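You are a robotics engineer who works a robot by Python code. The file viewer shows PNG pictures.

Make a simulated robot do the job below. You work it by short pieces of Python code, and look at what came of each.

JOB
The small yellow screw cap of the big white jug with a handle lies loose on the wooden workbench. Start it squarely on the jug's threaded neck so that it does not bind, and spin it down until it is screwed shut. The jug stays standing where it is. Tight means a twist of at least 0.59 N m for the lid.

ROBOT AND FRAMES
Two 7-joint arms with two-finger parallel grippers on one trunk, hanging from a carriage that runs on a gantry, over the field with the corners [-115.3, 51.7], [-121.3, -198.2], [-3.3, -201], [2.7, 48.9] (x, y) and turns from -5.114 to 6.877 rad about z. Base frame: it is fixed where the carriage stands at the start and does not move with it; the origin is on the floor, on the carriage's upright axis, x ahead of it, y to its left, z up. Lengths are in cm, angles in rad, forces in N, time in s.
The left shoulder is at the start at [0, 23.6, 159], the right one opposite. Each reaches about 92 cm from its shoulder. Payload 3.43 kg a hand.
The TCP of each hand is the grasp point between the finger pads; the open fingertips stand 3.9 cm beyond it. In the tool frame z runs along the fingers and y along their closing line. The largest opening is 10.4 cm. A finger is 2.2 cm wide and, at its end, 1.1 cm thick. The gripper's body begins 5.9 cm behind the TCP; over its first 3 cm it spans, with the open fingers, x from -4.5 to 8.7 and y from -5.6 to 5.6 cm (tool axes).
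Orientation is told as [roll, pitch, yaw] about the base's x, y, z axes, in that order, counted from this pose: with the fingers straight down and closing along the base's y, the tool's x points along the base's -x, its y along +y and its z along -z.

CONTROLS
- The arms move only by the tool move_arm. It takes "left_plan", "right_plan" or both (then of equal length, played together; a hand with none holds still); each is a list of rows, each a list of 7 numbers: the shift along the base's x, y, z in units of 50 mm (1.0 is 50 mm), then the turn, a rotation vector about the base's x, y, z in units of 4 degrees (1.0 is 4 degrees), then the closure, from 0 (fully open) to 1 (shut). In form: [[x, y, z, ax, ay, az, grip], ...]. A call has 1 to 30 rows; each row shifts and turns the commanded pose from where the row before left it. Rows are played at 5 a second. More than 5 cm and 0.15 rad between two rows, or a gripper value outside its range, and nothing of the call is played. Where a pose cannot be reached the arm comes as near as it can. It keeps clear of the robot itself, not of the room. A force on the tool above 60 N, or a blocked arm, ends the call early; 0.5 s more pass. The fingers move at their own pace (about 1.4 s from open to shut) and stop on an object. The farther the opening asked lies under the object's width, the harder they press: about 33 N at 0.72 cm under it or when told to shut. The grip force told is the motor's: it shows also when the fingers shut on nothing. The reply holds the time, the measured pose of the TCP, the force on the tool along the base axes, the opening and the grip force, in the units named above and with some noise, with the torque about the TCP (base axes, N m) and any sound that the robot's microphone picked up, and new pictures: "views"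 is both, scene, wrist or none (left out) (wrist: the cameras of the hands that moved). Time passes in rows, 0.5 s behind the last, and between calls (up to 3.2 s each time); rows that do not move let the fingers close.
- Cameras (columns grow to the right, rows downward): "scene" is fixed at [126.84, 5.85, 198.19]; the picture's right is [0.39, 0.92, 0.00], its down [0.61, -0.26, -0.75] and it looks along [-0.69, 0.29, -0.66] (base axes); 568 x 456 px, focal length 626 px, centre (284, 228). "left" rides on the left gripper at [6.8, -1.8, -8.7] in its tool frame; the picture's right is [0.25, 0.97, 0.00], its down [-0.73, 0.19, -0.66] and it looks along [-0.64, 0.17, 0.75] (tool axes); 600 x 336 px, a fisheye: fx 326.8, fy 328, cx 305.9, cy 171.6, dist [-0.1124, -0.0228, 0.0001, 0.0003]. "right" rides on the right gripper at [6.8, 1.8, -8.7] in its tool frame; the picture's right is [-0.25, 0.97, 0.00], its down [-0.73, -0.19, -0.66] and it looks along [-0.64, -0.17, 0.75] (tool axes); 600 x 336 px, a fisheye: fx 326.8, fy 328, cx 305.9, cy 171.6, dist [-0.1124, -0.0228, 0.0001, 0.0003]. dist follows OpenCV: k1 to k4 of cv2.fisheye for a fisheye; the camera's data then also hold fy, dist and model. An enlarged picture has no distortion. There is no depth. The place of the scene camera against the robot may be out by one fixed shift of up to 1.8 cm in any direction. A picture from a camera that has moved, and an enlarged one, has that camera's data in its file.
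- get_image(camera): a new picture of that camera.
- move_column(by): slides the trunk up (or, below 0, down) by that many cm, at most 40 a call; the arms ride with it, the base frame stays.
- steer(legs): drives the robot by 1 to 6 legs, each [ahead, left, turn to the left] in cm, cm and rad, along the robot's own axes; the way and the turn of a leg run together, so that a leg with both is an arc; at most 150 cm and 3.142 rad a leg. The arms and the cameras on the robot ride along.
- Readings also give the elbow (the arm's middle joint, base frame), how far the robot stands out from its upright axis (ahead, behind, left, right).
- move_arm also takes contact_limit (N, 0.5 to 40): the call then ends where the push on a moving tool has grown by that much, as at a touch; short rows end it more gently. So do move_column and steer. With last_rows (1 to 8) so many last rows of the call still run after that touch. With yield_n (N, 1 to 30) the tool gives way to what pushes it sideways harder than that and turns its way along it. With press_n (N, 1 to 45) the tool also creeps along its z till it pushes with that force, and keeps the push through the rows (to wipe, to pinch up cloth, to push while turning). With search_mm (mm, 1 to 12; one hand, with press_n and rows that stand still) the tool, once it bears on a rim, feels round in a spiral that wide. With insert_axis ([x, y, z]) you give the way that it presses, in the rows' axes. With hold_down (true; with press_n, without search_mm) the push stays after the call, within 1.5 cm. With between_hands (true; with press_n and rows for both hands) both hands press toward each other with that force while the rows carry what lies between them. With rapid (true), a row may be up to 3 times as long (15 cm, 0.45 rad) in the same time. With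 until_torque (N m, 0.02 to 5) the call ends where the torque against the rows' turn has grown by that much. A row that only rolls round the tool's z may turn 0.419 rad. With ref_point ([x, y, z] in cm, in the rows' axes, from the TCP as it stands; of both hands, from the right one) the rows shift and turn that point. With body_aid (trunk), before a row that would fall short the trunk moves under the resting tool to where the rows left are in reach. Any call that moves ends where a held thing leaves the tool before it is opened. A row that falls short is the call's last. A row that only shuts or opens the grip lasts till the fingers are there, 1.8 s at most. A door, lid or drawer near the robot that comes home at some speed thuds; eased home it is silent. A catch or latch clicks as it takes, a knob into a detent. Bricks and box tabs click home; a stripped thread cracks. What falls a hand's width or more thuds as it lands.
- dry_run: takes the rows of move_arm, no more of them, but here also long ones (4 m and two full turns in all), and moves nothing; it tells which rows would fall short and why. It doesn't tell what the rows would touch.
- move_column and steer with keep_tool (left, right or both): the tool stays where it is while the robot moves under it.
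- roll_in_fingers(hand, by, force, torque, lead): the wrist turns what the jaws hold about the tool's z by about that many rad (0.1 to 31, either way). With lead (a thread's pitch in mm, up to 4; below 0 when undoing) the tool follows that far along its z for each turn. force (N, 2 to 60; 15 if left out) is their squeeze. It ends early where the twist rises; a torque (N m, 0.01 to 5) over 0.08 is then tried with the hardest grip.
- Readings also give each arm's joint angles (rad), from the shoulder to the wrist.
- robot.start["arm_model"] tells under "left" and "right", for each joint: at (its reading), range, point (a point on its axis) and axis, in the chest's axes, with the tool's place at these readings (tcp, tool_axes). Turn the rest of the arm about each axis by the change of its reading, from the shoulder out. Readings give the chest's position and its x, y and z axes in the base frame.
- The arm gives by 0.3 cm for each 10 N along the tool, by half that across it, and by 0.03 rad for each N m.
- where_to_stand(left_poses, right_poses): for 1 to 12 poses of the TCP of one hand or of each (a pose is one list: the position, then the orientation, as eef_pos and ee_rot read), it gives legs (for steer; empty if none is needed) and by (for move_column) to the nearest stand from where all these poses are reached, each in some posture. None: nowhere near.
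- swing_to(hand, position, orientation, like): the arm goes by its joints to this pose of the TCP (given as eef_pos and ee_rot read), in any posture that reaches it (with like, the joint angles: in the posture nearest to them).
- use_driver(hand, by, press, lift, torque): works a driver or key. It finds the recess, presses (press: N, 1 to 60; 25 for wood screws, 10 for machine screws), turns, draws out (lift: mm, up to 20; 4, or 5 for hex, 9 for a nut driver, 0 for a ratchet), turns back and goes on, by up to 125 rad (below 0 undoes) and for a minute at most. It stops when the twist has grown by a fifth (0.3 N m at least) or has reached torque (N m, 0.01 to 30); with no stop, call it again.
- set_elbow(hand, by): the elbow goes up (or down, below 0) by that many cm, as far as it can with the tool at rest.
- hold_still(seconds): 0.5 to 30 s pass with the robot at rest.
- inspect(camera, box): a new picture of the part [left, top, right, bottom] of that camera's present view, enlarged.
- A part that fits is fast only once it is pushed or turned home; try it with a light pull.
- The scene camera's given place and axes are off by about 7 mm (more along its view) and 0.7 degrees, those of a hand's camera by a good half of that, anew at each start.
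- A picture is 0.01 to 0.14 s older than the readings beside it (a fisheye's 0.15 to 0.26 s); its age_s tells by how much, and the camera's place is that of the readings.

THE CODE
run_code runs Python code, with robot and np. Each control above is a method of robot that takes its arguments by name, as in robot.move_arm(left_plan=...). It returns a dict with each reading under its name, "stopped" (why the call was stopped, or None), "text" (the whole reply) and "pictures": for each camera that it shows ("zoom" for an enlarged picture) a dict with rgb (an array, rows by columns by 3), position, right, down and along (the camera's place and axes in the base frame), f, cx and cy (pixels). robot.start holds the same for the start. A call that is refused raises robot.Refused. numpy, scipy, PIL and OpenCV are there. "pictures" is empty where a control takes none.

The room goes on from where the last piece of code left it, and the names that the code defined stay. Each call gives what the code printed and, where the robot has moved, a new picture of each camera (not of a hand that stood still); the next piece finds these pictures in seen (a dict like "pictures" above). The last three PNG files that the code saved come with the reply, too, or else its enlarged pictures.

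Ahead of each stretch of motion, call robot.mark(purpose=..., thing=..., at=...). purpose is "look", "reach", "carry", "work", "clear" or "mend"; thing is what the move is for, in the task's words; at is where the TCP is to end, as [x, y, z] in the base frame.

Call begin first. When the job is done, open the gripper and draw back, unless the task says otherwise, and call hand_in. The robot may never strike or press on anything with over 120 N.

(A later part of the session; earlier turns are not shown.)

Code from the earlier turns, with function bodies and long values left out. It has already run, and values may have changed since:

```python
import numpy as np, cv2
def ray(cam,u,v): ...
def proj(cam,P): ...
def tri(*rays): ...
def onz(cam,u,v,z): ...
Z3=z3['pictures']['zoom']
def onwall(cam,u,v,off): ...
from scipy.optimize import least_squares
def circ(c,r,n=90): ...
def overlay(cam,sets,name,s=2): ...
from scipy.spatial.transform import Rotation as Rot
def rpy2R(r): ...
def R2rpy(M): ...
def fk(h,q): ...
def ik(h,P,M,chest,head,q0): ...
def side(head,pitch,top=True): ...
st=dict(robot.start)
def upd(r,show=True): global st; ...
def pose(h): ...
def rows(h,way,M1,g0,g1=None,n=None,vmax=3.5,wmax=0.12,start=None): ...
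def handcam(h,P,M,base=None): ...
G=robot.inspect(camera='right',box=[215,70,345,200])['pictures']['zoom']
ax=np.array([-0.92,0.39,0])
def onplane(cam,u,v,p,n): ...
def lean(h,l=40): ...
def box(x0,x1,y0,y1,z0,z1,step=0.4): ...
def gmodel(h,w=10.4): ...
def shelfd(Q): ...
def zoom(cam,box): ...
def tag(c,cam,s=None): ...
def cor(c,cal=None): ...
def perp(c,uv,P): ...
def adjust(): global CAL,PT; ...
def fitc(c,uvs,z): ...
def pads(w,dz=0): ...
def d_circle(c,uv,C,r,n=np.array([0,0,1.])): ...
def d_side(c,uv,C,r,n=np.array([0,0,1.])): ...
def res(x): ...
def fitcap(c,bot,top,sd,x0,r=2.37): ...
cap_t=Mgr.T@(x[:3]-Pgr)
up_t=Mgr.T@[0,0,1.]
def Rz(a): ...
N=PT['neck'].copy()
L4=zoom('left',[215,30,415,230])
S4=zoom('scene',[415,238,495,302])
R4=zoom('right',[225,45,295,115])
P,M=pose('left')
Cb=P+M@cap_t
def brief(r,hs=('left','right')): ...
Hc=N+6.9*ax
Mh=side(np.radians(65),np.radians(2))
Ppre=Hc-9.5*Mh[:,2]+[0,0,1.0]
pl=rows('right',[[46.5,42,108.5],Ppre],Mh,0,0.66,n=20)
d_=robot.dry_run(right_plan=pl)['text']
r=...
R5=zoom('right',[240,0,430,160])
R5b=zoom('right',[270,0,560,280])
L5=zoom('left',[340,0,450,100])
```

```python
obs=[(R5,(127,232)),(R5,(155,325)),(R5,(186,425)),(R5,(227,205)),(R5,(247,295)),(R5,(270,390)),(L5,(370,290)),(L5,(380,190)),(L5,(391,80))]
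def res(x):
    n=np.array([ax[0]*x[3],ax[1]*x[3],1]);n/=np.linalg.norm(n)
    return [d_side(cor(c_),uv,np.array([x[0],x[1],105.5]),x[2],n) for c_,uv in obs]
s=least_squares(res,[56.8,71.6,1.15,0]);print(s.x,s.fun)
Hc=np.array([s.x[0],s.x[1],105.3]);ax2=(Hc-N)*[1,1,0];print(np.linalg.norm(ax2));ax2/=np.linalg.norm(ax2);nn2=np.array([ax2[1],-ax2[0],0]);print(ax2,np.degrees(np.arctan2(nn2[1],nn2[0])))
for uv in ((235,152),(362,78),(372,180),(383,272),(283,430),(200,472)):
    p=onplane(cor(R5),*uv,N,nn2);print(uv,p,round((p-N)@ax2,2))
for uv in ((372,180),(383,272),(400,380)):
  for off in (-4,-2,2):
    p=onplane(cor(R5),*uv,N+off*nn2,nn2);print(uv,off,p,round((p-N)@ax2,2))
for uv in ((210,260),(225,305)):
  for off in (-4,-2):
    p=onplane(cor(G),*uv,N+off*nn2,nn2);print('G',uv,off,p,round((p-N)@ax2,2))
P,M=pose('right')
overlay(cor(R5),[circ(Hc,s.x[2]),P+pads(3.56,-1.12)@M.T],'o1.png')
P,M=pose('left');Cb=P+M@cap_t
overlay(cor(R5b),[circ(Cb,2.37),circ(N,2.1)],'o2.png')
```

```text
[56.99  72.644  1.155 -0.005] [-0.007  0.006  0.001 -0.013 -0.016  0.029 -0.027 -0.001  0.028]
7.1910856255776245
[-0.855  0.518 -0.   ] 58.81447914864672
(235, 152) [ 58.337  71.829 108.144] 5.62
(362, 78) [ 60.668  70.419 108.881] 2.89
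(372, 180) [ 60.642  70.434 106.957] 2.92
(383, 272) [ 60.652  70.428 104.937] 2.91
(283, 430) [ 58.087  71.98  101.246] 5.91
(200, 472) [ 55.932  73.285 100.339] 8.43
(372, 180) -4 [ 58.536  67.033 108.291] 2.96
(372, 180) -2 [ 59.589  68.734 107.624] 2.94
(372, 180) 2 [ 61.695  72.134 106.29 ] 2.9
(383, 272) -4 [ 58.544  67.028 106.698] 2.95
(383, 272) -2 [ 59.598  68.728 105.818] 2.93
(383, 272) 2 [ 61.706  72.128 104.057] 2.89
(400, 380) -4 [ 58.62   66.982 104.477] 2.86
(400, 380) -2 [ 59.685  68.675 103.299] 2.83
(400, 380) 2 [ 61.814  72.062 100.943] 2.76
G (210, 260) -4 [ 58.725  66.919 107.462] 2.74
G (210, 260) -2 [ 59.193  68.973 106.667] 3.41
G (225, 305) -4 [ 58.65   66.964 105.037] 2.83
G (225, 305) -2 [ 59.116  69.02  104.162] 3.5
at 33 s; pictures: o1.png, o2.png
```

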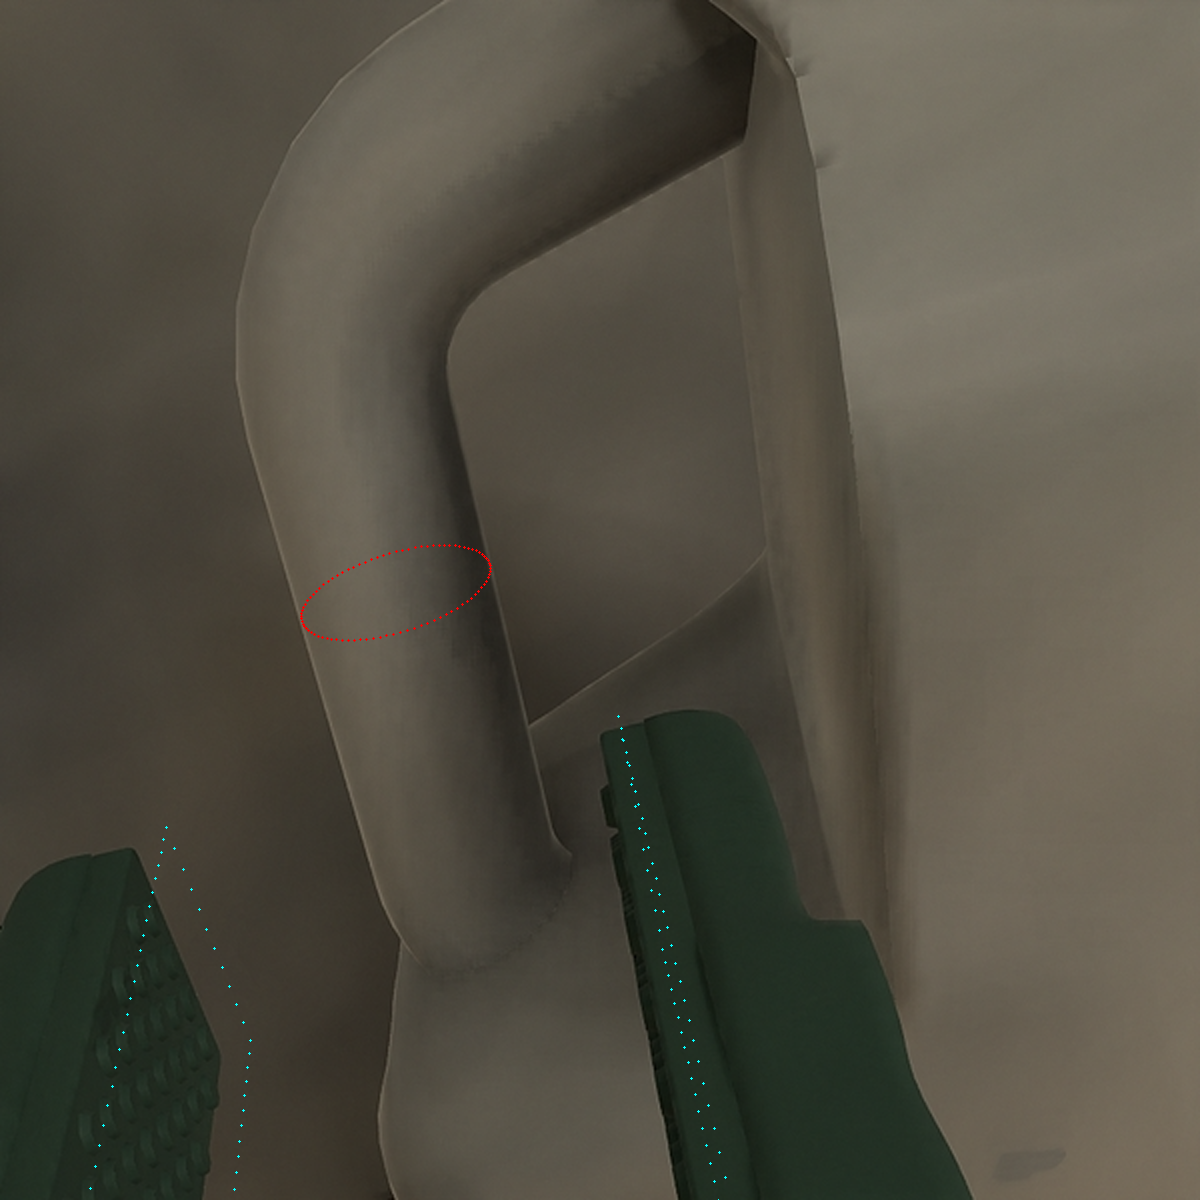

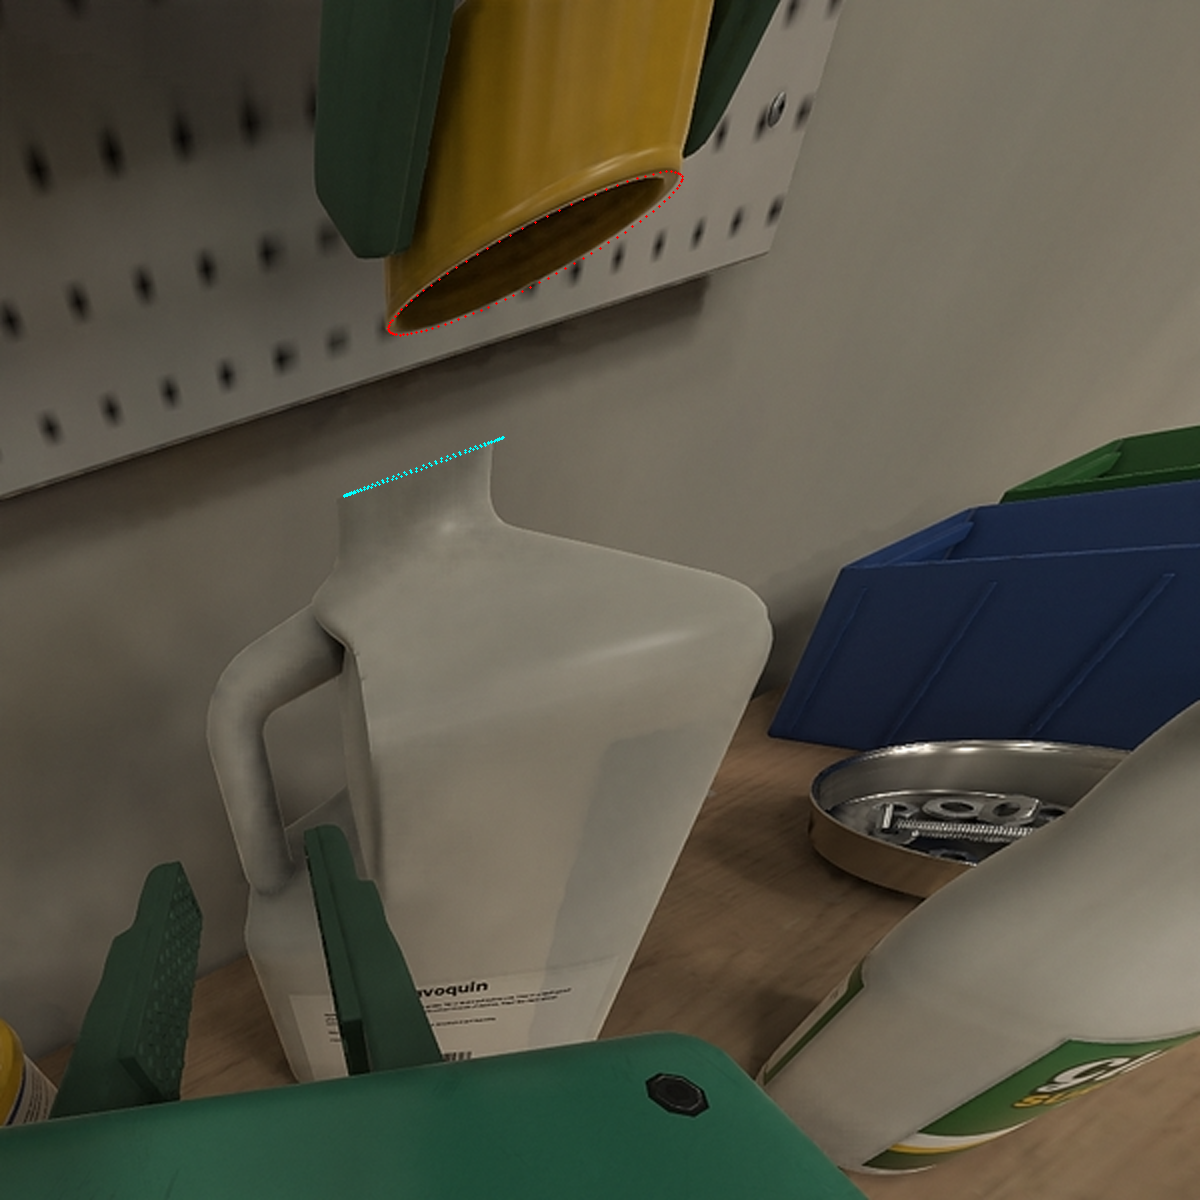

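```python
Mh=side(np.radians(60),np.radians(1));Hc[2]=105.0
Ph=Hc-1.4*Mh[:,2]+0.12*Mh[:,1]
pl=rows('right',[Ph-5*Mh[:,2]+[0,0,0.25],Ph],Mh,0.66,n=12);print(Ph)
d_=robot.dry_run(right_plan=pl)['text'];print(d_)
if 'every row' in d_:
    robot.mark(purpose='reach',thing='the big white jug with a handle',at=list(map(float,Ph)))
    r=brief(robot.move_arm(right_plan=pl,contact_limit=3))
    R6=zoom('right',[210,20,430,240])
```

```text
[ 56.394  71.372 105.024]
every row is in reach
t: 37.1 | left_eef_pos: [62.44, 64.03, 119.13] | left_ee_rot: [0.009, -0.666, 1.391] | left_contact_force: [-0.2, 0.1, -0.2] | left_ft_torque: [-0.01, -0.03, 0.0] | left_grip_width: 4.74 | left_grip_force: 31.9 | left_joint angles: [-0.182, 0.686, 0.094, 1.292, 0.325, -2.594, 2.307] | right_eef_pos: [56.23, 71.37, 104.91] | right_ee_rot: [-0.01, 1.549, -2.112] | right_contact_force: [0.1, 0.2, 0.0] | right_ft_torque: [0.02, 0.04, -0.02] | right_grip_width: 3.56 | right_grip_force: 0.0 | right_joint angles: [-0.724, 0.667, -0.045, 0.681, 2.325, -0.466, 1.007] | chest position: [2.09, 38.22, 142.63]
stopped: None
at 37 s; pictures: scene, right, 061_zoom.png
```

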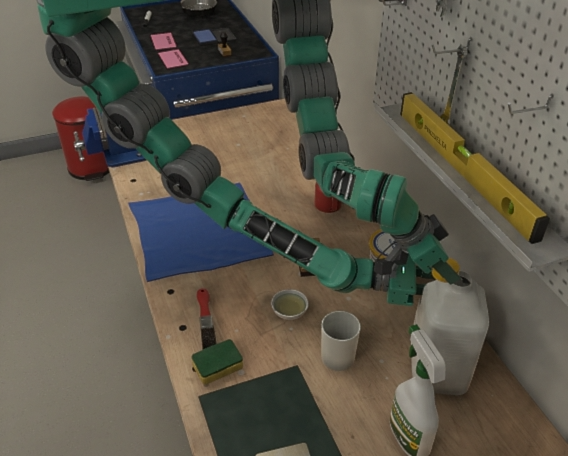

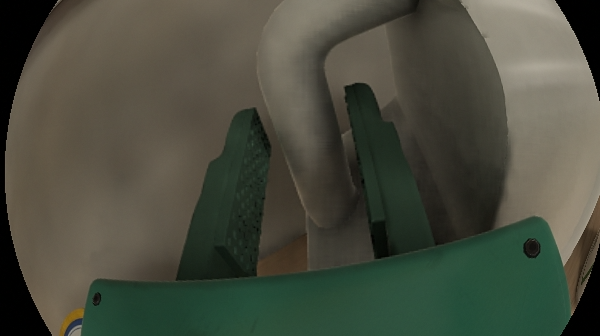

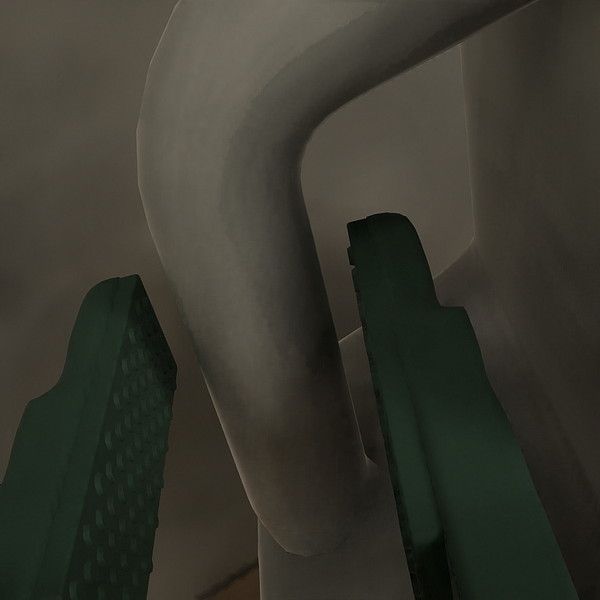

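```python
o6=[(R6,(145,215)),(R6,(190,338)),(R6,(240,475)),(R6,(306,215)),(R6,(330,315)),(R6,(358,435))]
def res(x,ob): return [d_side(cor(c_),uv,np.array([x[0],x[1],105.5]),x[2]) for c_,uv in ob]
s=least_squares(res,[56.8,71.6,1.15],args=(obs+o6,));print(s.x,s.fun)
P,M=pose('right');print('handle in tool',M.T@(np.r_[s.x[:2],P[2]]-P))
c=cor(R6)
def res(x):
    return np.concatenate([perp(c,np.array(uv),P+M@[sx*1.055+x[2],sy*1.78+x[1],3.82+x[0]])[0] for uv,sx,sy in (((137,273),1,-1),((177,366),-1,-1),((347,223),1,1))])
s2=least_squares(res,[0,0,0]);print(s2.x,np.abs(s2.fun).max())
```

```text
[56.993 72.624  1.157] [-0.009  0.015  0.023 -0.018 -0.031  0.001 -0.037 -0.004  0.033 -0.065
 -0.016  0.058  0.015  0.021  0.014]
handle in tool [0.032 0.023 1.467]
[-1.546 -0.04   0.202] 0.04969797983546709
at 37 s; pictures: none, as the robot has not moved
```

```python
robot.mark(purpose='work',thing='the big white jug with a handle',at=list(map(float,pose('right')[0])))
r=brief(robot.move_arm(right_plan=[[0,0,0,0,0,0,1]]))
L7=zoom('left',[215,0,415,200]);S7=zoom('scene',[415,238,495,302]);R7=zoom('right',[330,0,590,200])
P,M=pose('left');Cb=P+M@cap_t
for c_,n_ in ((L7,'o1.png'),(S7,'o2.png'),(R7,'o3.png')):
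    overlay(cor(c_),[circ(Cb,2.37),circ(Cb+[0,0,2.18],2.25),circ(N,2.1)],n_)
```

```text
t: 38.0 | left_eef_pos: [62.46, 64.06, 119.14] | left_ee_rot: [0.009, -0.666, 1.391] | left_contact_force: [-0.4, -0.6, -0.4] | left_mean force: [0.14, 0.04, -0.4] | left_ft_torque: [0.02, -0.01, -0.01] | left_grip_width: 4.74 | left_grip_force: 31.9 | left_joint angles: [-0.182, 0.686, 0.094, 1.292, 0.325, -2.594, 2.307] | right_eef_pos: [56.38, 71.22, 104.87] | right_ee_rot: [0.068, 1.55, -2.035] | right_contact_force: [3.0, 1.1, 0.8] | right_mean force: [2.02, -0.41, 0.27] | right_ft_torque: [0.21, -0.25, 0.03] | right_grip_width: 2.41 | right_grip_force: 33.3 | right_joint angles: [-0.723, 0.668, -0.045, 0.679, 2.321, -0.466, 1.007] | chest position: [2.13, 38.23, 142.63]
stopped: None
at 38 s; pictures: scene, right, o1.png, o2.png, o3.png
```

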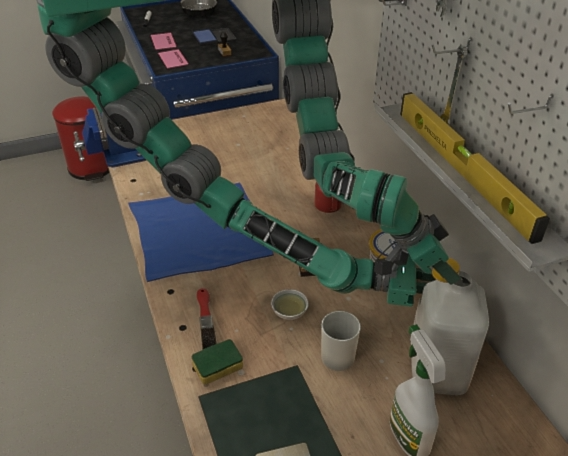

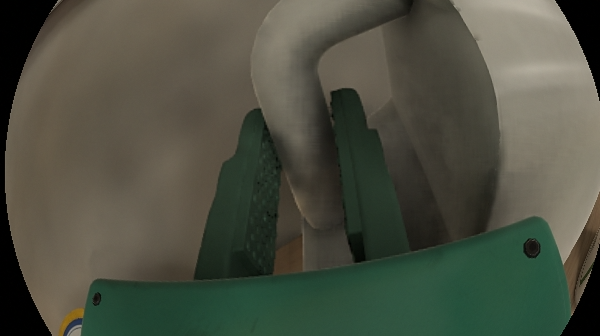

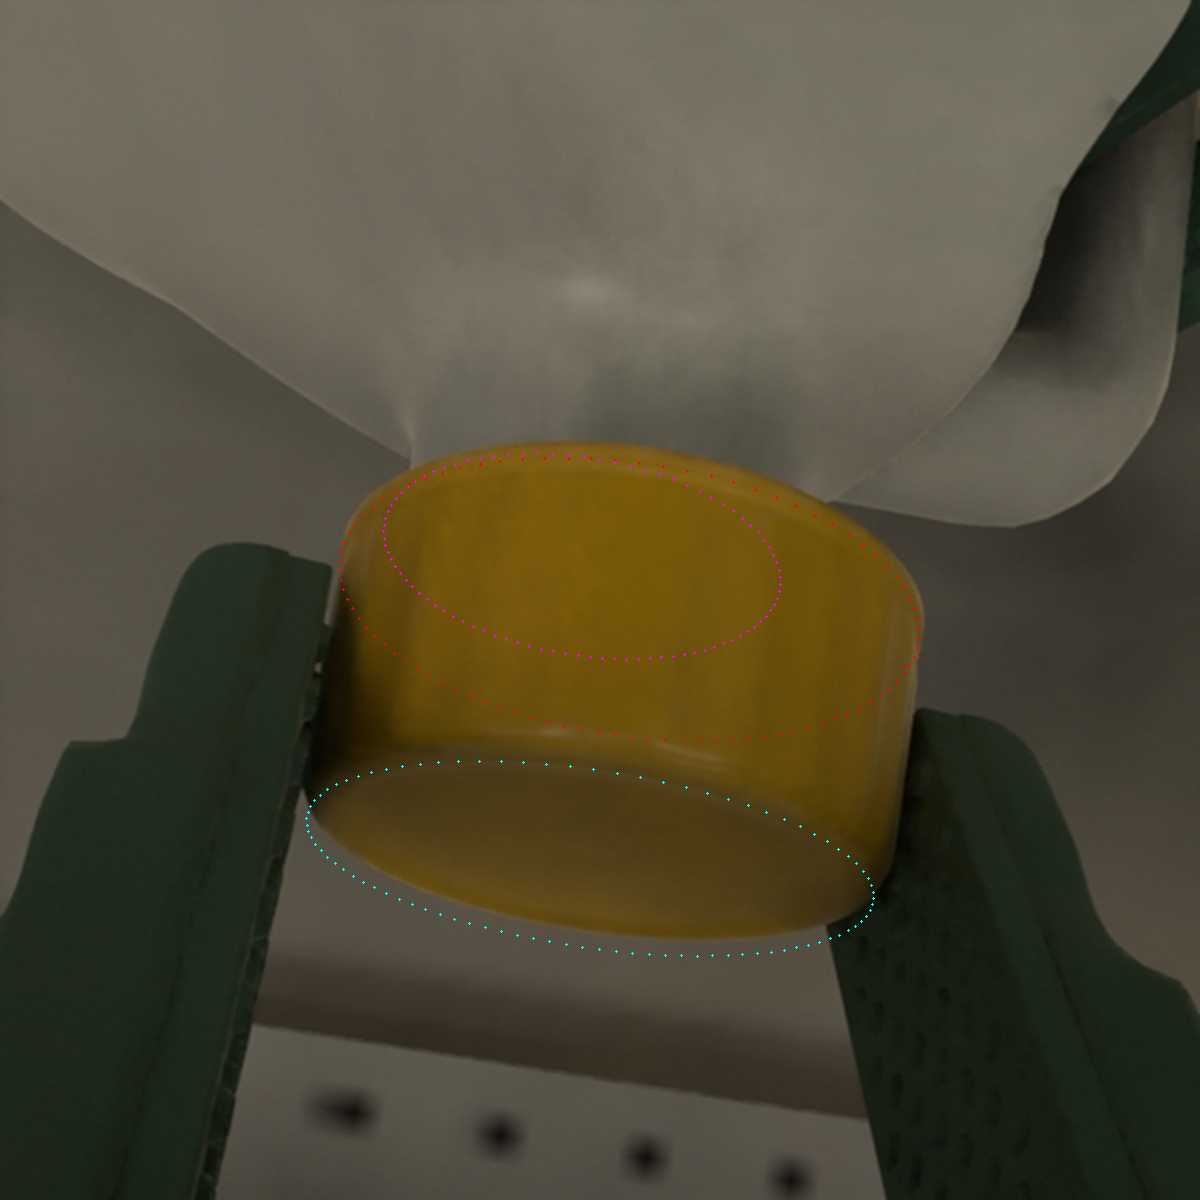

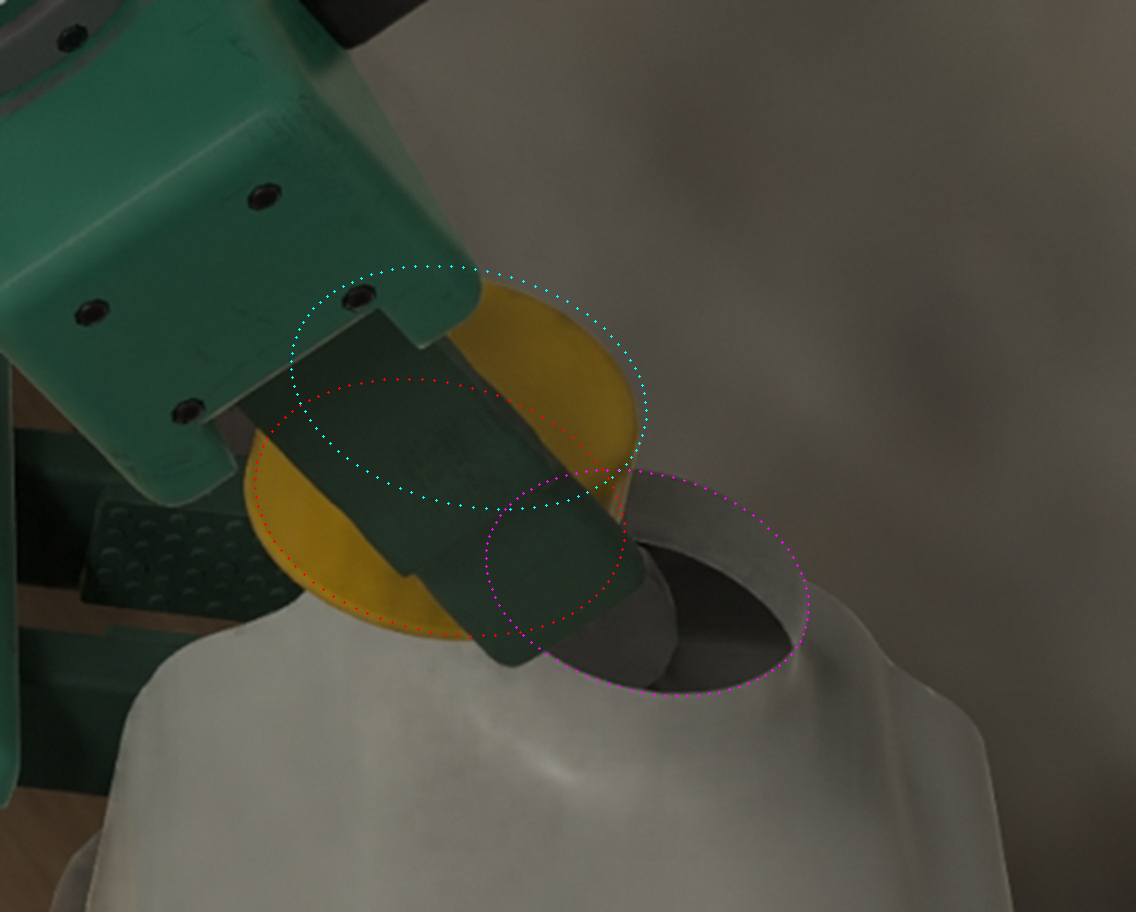

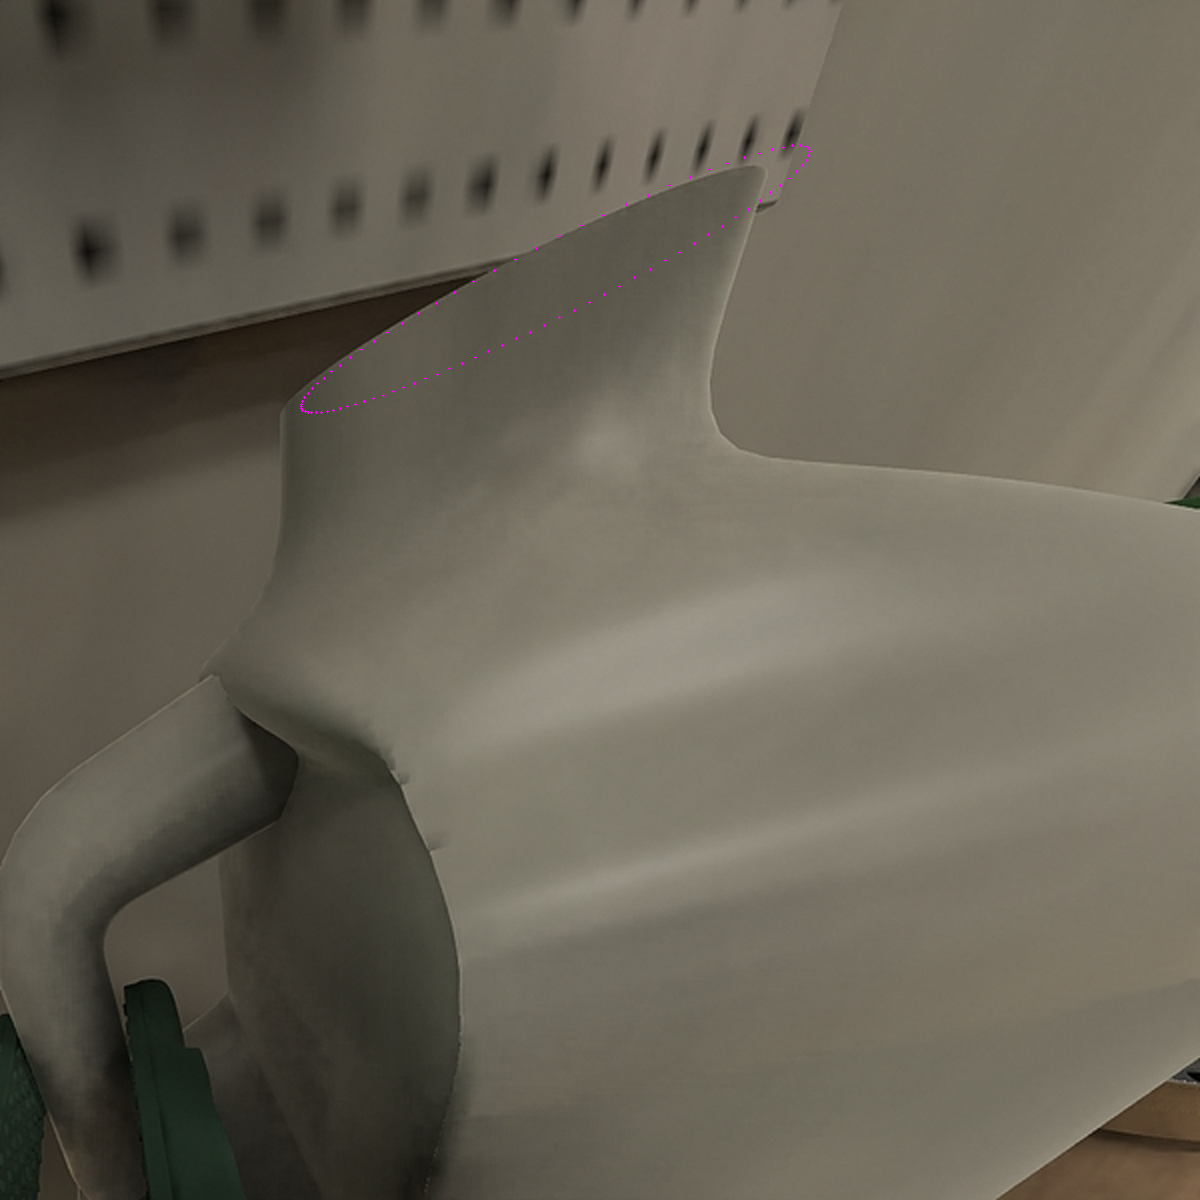

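```python
P,M=pose('left')
def heading(M):return np.degrees(np.arctan2(M[1,2],M[0,2]))
def level(M):
    u=M@up_t;v=np.cross(u,[0,0,1.]);return Rot.from_rotvec(v).as_matrix()@M
M1=level(Rz(104-heading(M))@M)
Pt=N+[0,0.05,0.75]-M1@cap_t
pl=rows('left',[(P+Pt)/2+[0,0,0.35],Pt],M1,1,n=9);print(heading(M),Pt)
Q=np.vstack([Pt+g@M1.T for g in gmodel('left',4.7)]);print(shelfd(Q-[0,0,0.5]))
d_=robot.dry_run(left_plan=pl)['text'];print(d_)
if 'every row' in d_:
    robot.mark(purpose='carry',thing='the small yellow screw cap',at=list(map(float,Pt-[0,0,1.7])))
    r=brief(robot.move_arm(left_plan=pl))
    L8=zoom('left',[240,5,400,165]);S8=zoom('scene',[415,238,495,302]);R8=zoom('right',[320,0,600,150])
    P,M=pose('left');Cb=P+M@cap_t;print(Cb,M@up_t)
    for c_,n_ in ((L8,'o1.png'),(S8,'o2.png'),(R8,'o3.png')):
        overlay(cor(c_),[circ(Cb,2.37),circ(N,2.1)],n_)
```

```text
80.53300569250489 [ 63.597  67.514 117.682]
3.1396222235975966
every row is in reach
t: 40.1 | left_eef_pos: [63.56, 67.37, 118.15] | left_ee_rot: [0.007, -0.673, 1.804] | left_contact_force: [0.3, -1.7, 7.6] | left_ft_torque: [0.16, 0.12, -0.04] | left_grip_width: 4.74 | left_grip_force: 31.2 | left_joint angles: [-0.112, 0.894, 0.084, 0.909, 0.515, -2.789, 2.864] | right_eef_pos: [56.38, 71.22, 104.87] | right_ee_rot: [0.115, 1.55, -1.988] | right_contact_force: [1.5, -1.4, -0.7] | right_ft_torque: [0.2, -0.16, -0.08] | right_grip_width: 2.41 | right_grip_force: 32.7 | right_joint angles: [-0.723, 0.667, -0.045, 0.681, 2.323, -0.464, 1.005] | chest position: [2.09, 38.39, 142.7]
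stopped: None
[ 63.101  68.84  114.738] [ 0.    -0.004  1.   ]
at 40 s; pictures: scene, left, o1.png, o2.png, o3.png
```

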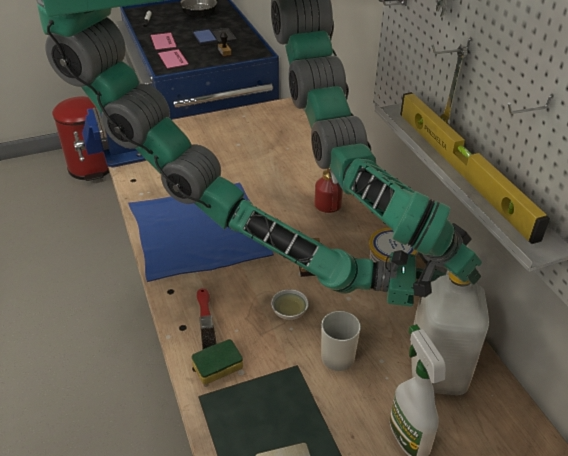

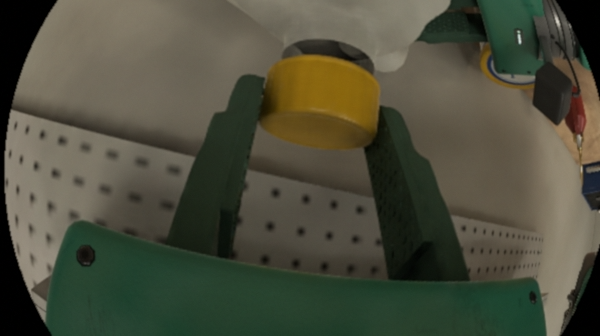

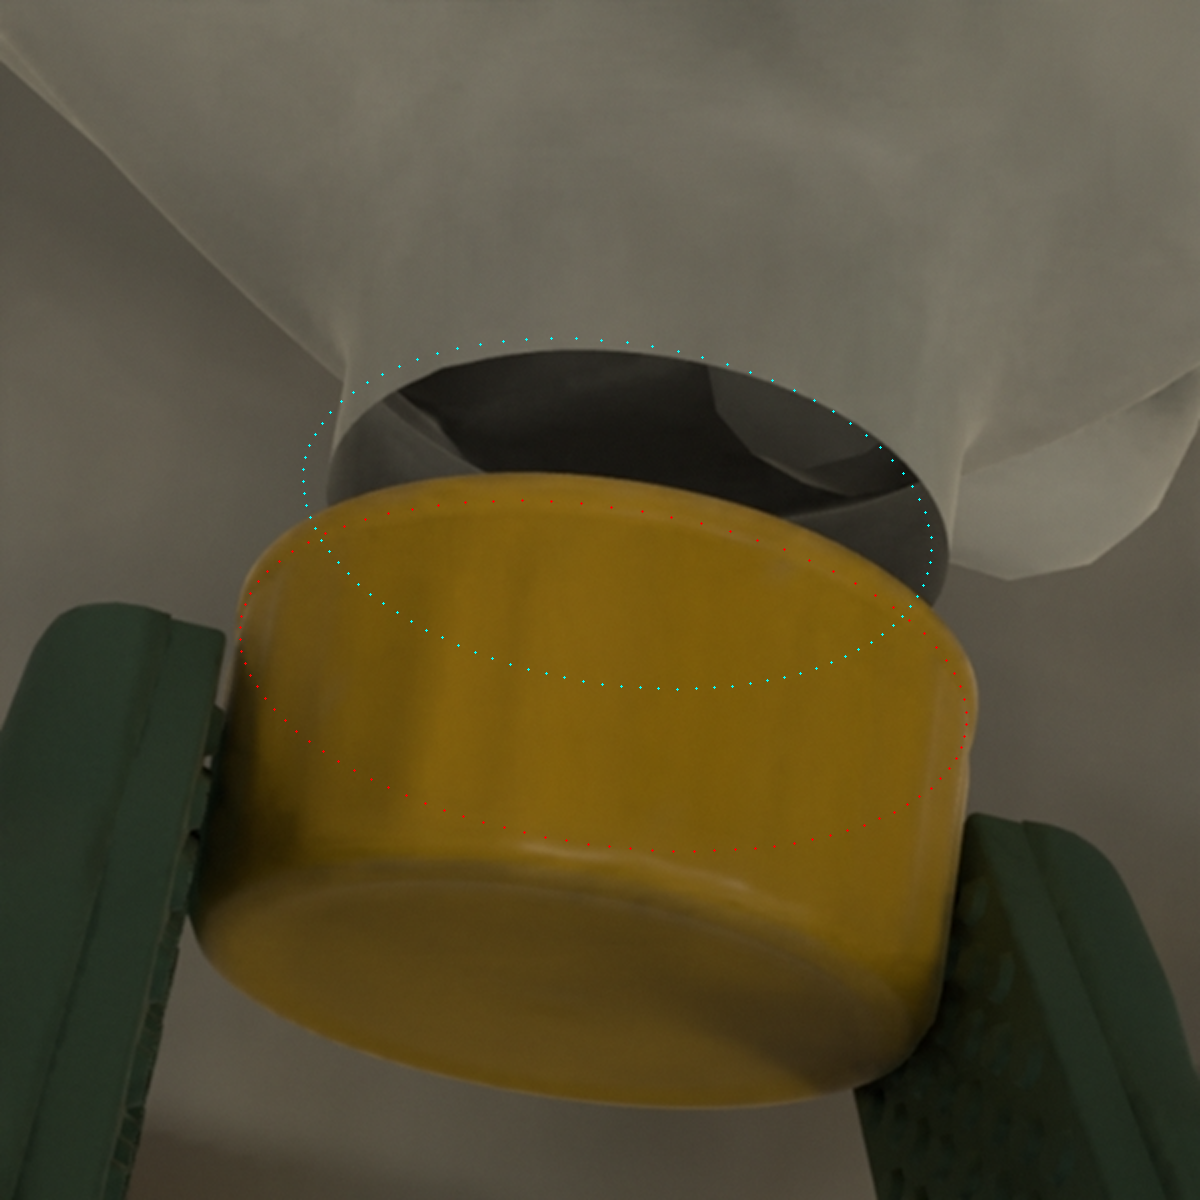

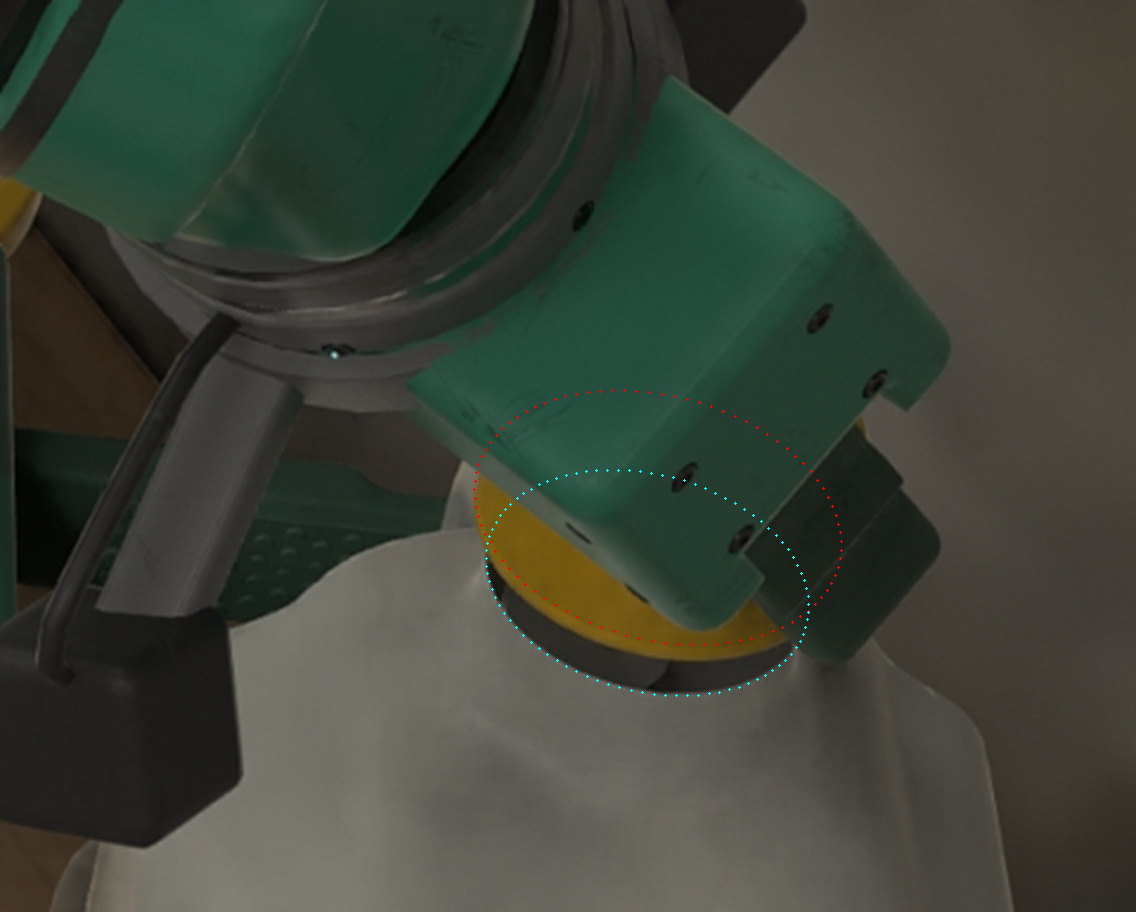

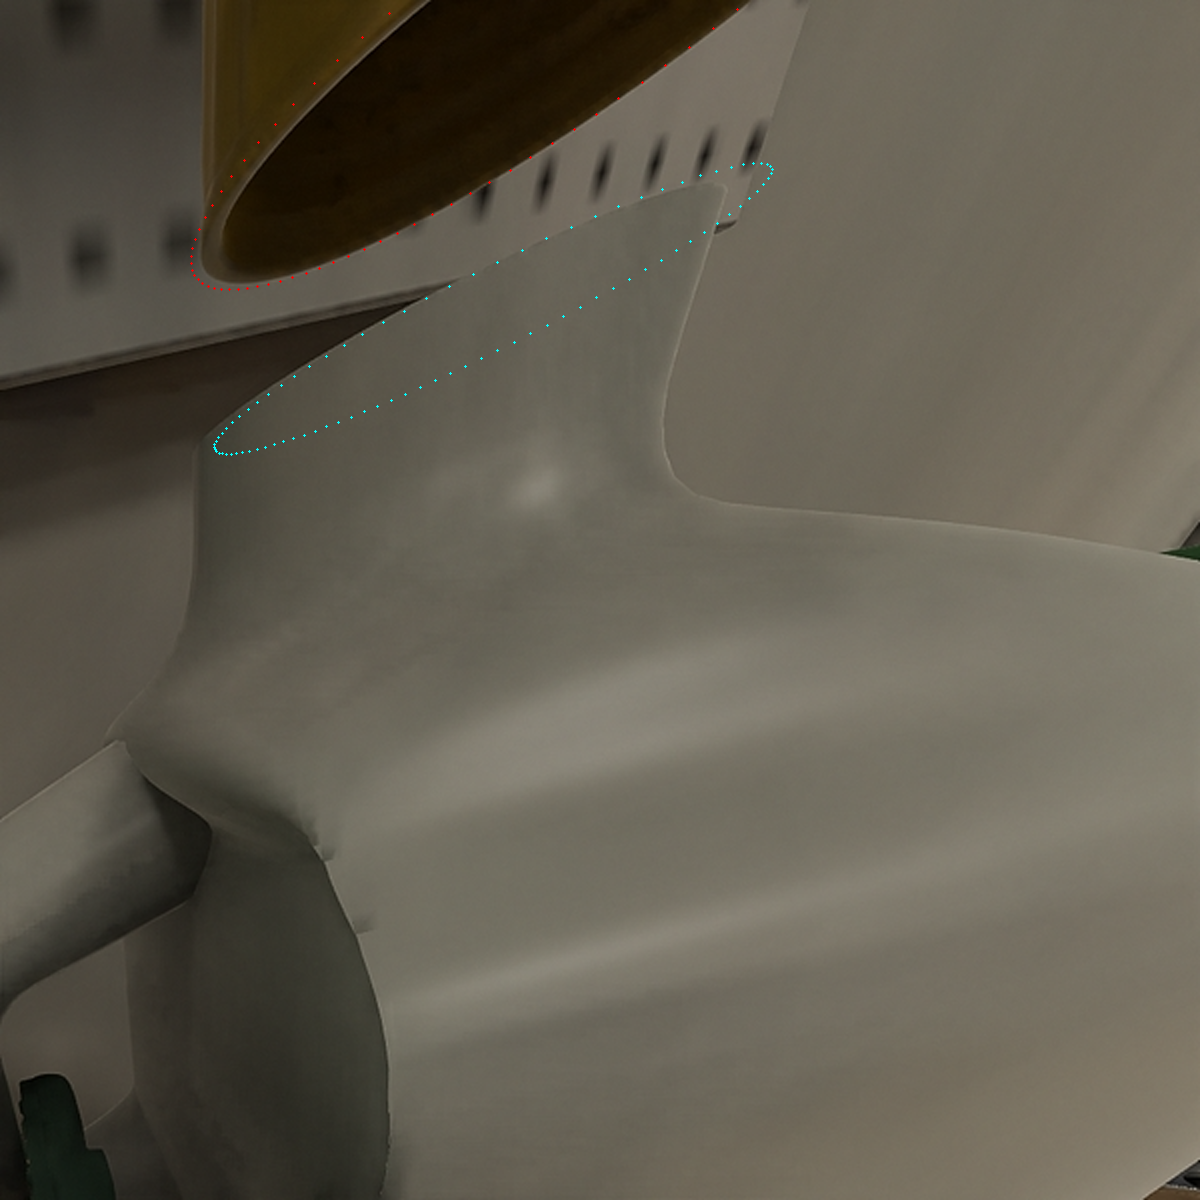

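```python
nL=np.array([(330,480),(345,435),(400,388),(480,358),(580,349),(700,362),(800,395),(880,443),(930,497),(948,560)])/2
cL=np.array([(250,572),(290,530),(360,495),(450,475),(540,471),(650,483),(760,513),(860,560),(935,612),(968,655)])/2
nR=np.array([(200,447),(260,396),(380,322),(500,263),(620,213),(700,186),(724,190)])/2
nRs=np.array([(198,480),(712,240)])/2
cR=np.array([(203,262),(220,280),(250,283),(320,267),(420,222),(540,152),(650,80),(750,5)])/2
cRs=np.array([(203,100)])/2
nS=np.array([(492,595),(530,642),(590,677),(680,693),(750,681),(790,655)])/2
cS=np.array([(475,520),(495,568),(550,620),(620,651),(690,661),(750,655),(785,643)])/2
nS0=[(196,215),(205,193),(230,175),(270,169),(320,180),(360,206),(380,240),(376,270),(350,292),(310,299),(260,290),(215,260)]
def res(x):
    n,c_=x[:3],x[3:6];oL,oR=x[6:9],x[9:12];rn,rc=x[12:14]
    a,b,s_=cor(L8),cor(R8),cor(S8)
    r=[d_circle(a,u,n+oL,rn) for u in nL]+[d_circle(a,u,c_+oL,rc) for u in cL]
    r+=[d_side(b,u,n+oR,rn) for u in nRs]+[d_circle(b,u,c_+oR,rc) for u in cR]+[d_side(b,u,c_+oR,rc) for u in cRs]
    for u in nR:
        o,d=ray(b,*u);r.append(np.linalg.norm(np.cross(circ(n+oR,rn,1500)-o,d),axis=1).min())
    r+=[d_circle(s_,u,n,rn) for u in nS]+[d_circle(s_,u,c_,rc) for u in cS]+[d_circle(cor(Z3),u,n,rn) for u in nS0]
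    return np.r_[np.array(r)/0.02,oL/0.15,oR/0.15,(rn-2.09)/.03,(rc-2.37)/.03]
s=least_squares(res,np.r_[N,Cb,np.zeros(6),2.09,2.37],diff_step=None,x_scale=0.1);print(s.x,s.cost,'neck-cap',s.x[:3]-s.x[3:6])
F_=np.array(st['left_contact_force']);T_=np.array(st['left_ft_torque']);print('torque about cap centre',T_-np.cross((Cb-P)/100,F_))
```

```text
[ 63.031  69.018 113.393  63.253  68.734 114.634  -0.143   0.1    -0.029
   0.12    0.159   0.143   2.112   2.399] 20.00768859942087 neck-cap [-0.222  0.284 -1.241]
torque about cap centre [ 0.106  0.095 -0.043]
at 40 s; pictures: none, as the robot has not moved
```

```python
robot.mark(purpose='carry',thing='the small yellow screw cap',at=list(map(float,P+[-0.22,0.28,-1.2])))
r=brief(robot.move_arm(left_plan=[[-0.08/5,0.07/5,0.3/5,0,0,0,1],[-0.14/5,0.14/5,0.05/5,0,0,0,1],[0,0,0,0,0,0,1],[0,0,0,0,0,0,1]]))
def look():
    global L9,S9,R9,Cb
    L9=zoom('left',[240,5,400,165]);S9=zoom('scene',[415,238,495,302]);R9=zoom('right',[320,0,600,150])
    P,M=pose('left');Cb=P+M@cap_t;print('cap',Cb,'axis',M@up_t,'heading',round(heading(M),1))
    F_=np.array(st['left_contact_force']);T_=np.array(st['left_ft_torque']);print('torque about cap centre',T_-np.cross((Cb-P)/100,F_))
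look()
```

```text
t: 41.0 | left_eef_pos: [63.43, 67.59, 118.06] | left_ee_rot: [0.009, -0.666, 1.799] | left_contact_force: [0.1, 0.2, -0.8] | left_mean force: [0.44, 0.17, 0.25] | left_ft_torque: [-0.01, 0.0, 0.01] | left_grip_width: 4.74 | left_grip_force: 31.8 | left_joint angles: [-0.106, 0.876, 0.098, 0.927, 0.529, -2.801, 2.864] | right_eef_pos: [56.38, 71.22, 104.87] | right_ee_rot: [0.127, 1.549, -1.977] | right_contact_force: [3.3, -1.0, -1.1] | right_mean force: [4.16, -0.85, -0.16] | right_ft_torque: [0.26, -0.25, -0.03] | right_grip_width: 2.41 | right_grip_force: 33.2 | right_joint angles: [-0.723, 0.667, -0.045, 0.681, 2.321, -0.464, 1.005] | chest position: [2.06, 38.39, 142.68]
stopped: None
cap [ 62.976  69.037 114.638] axis [0.    0.003 1.   ] heading 103.9
torque about cap centre [-0.005  0.007  0.012]
at 41 s; pictures: scene, 075_zoom.png, 076_zoom.png, 077_zoom.png
```

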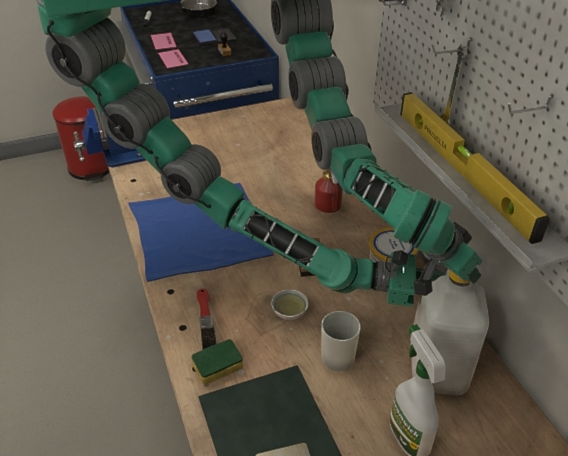

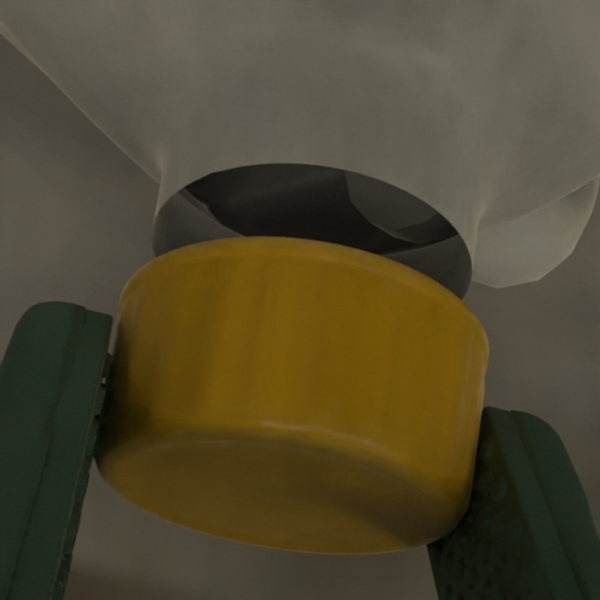

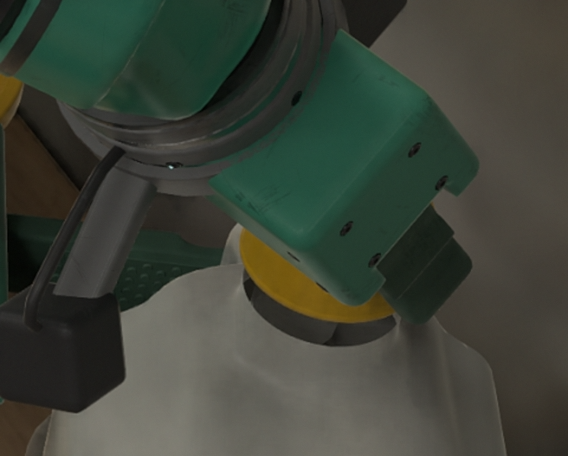

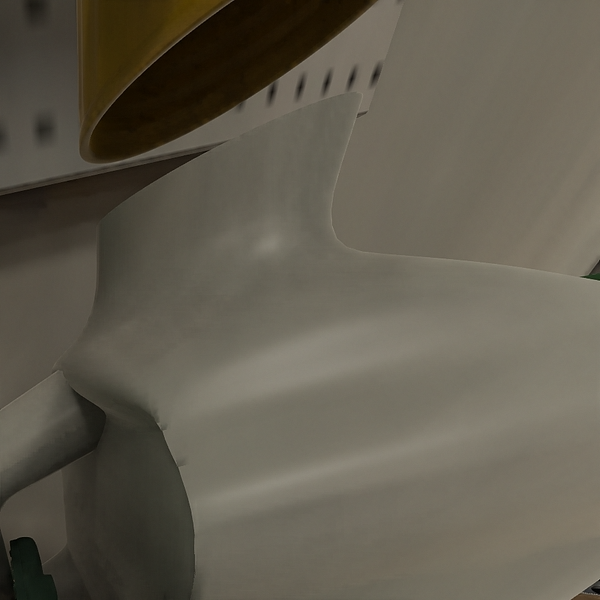

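```python
pl=[[-0.02/5,0.01/5,-0.12/5,0,0,0,1]]*2+[[0,0,-0.12/5,0,0,0,1]]*18
r=brief(robot.move_arm(left_plan=pl,contact_limit=5))
look()
```

```text
t: 44.6 | left_eef_pos: [63.52, 67.56, 116.57] | left_ee_rot: [0.008, -0.667, 1.803] | left_contact_force: [3.3, 0.2, -0.4] | left_ft_torque: [0.06, -0.06, 0.02] | left_grip_width: 4.74 | left_grip_force: 31.1 | left_joint angles: [-0.106, 0.761, 0.358, 0.705, 0.398, -2.627, 2.765] | right_eef_pos: [56.36, 71.22, 104.87] | right_ee_rot: [0.163, 1.55, -1.942] | right_contact_force: [0.0, -1.8, -0.2] | right_ft_torque: [0.06, -0.09, -0.05] | right_grip_width: 2.41 | right_grip_force: 33.0 | right_joint angles: [-0.723, 0.714, -0.126, 0.703, 2.349, -0.475, 0.981] | chest position: [2.05, 38.35, 143.11] | stopped in row 16 (left hand): the force on the tool changed by as much as was asked; the commanded pose now lies on the row's line, as far along as the tool got
stopped: stopped in row 16 (left hand): the force on the tool changed by as much as was asked; the commanded pose now lies on the row's line, as far along as the tool got
cap [ 63.063  69.01  113.149] axis [-0.     0.002  1.   ] heading 104.0
torque about cap centre [0.059 0.055 0.069]
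at 45 s; pictures: scene, left, 080_zoom.png, 081_zoom.png, 082_zoom.png
```

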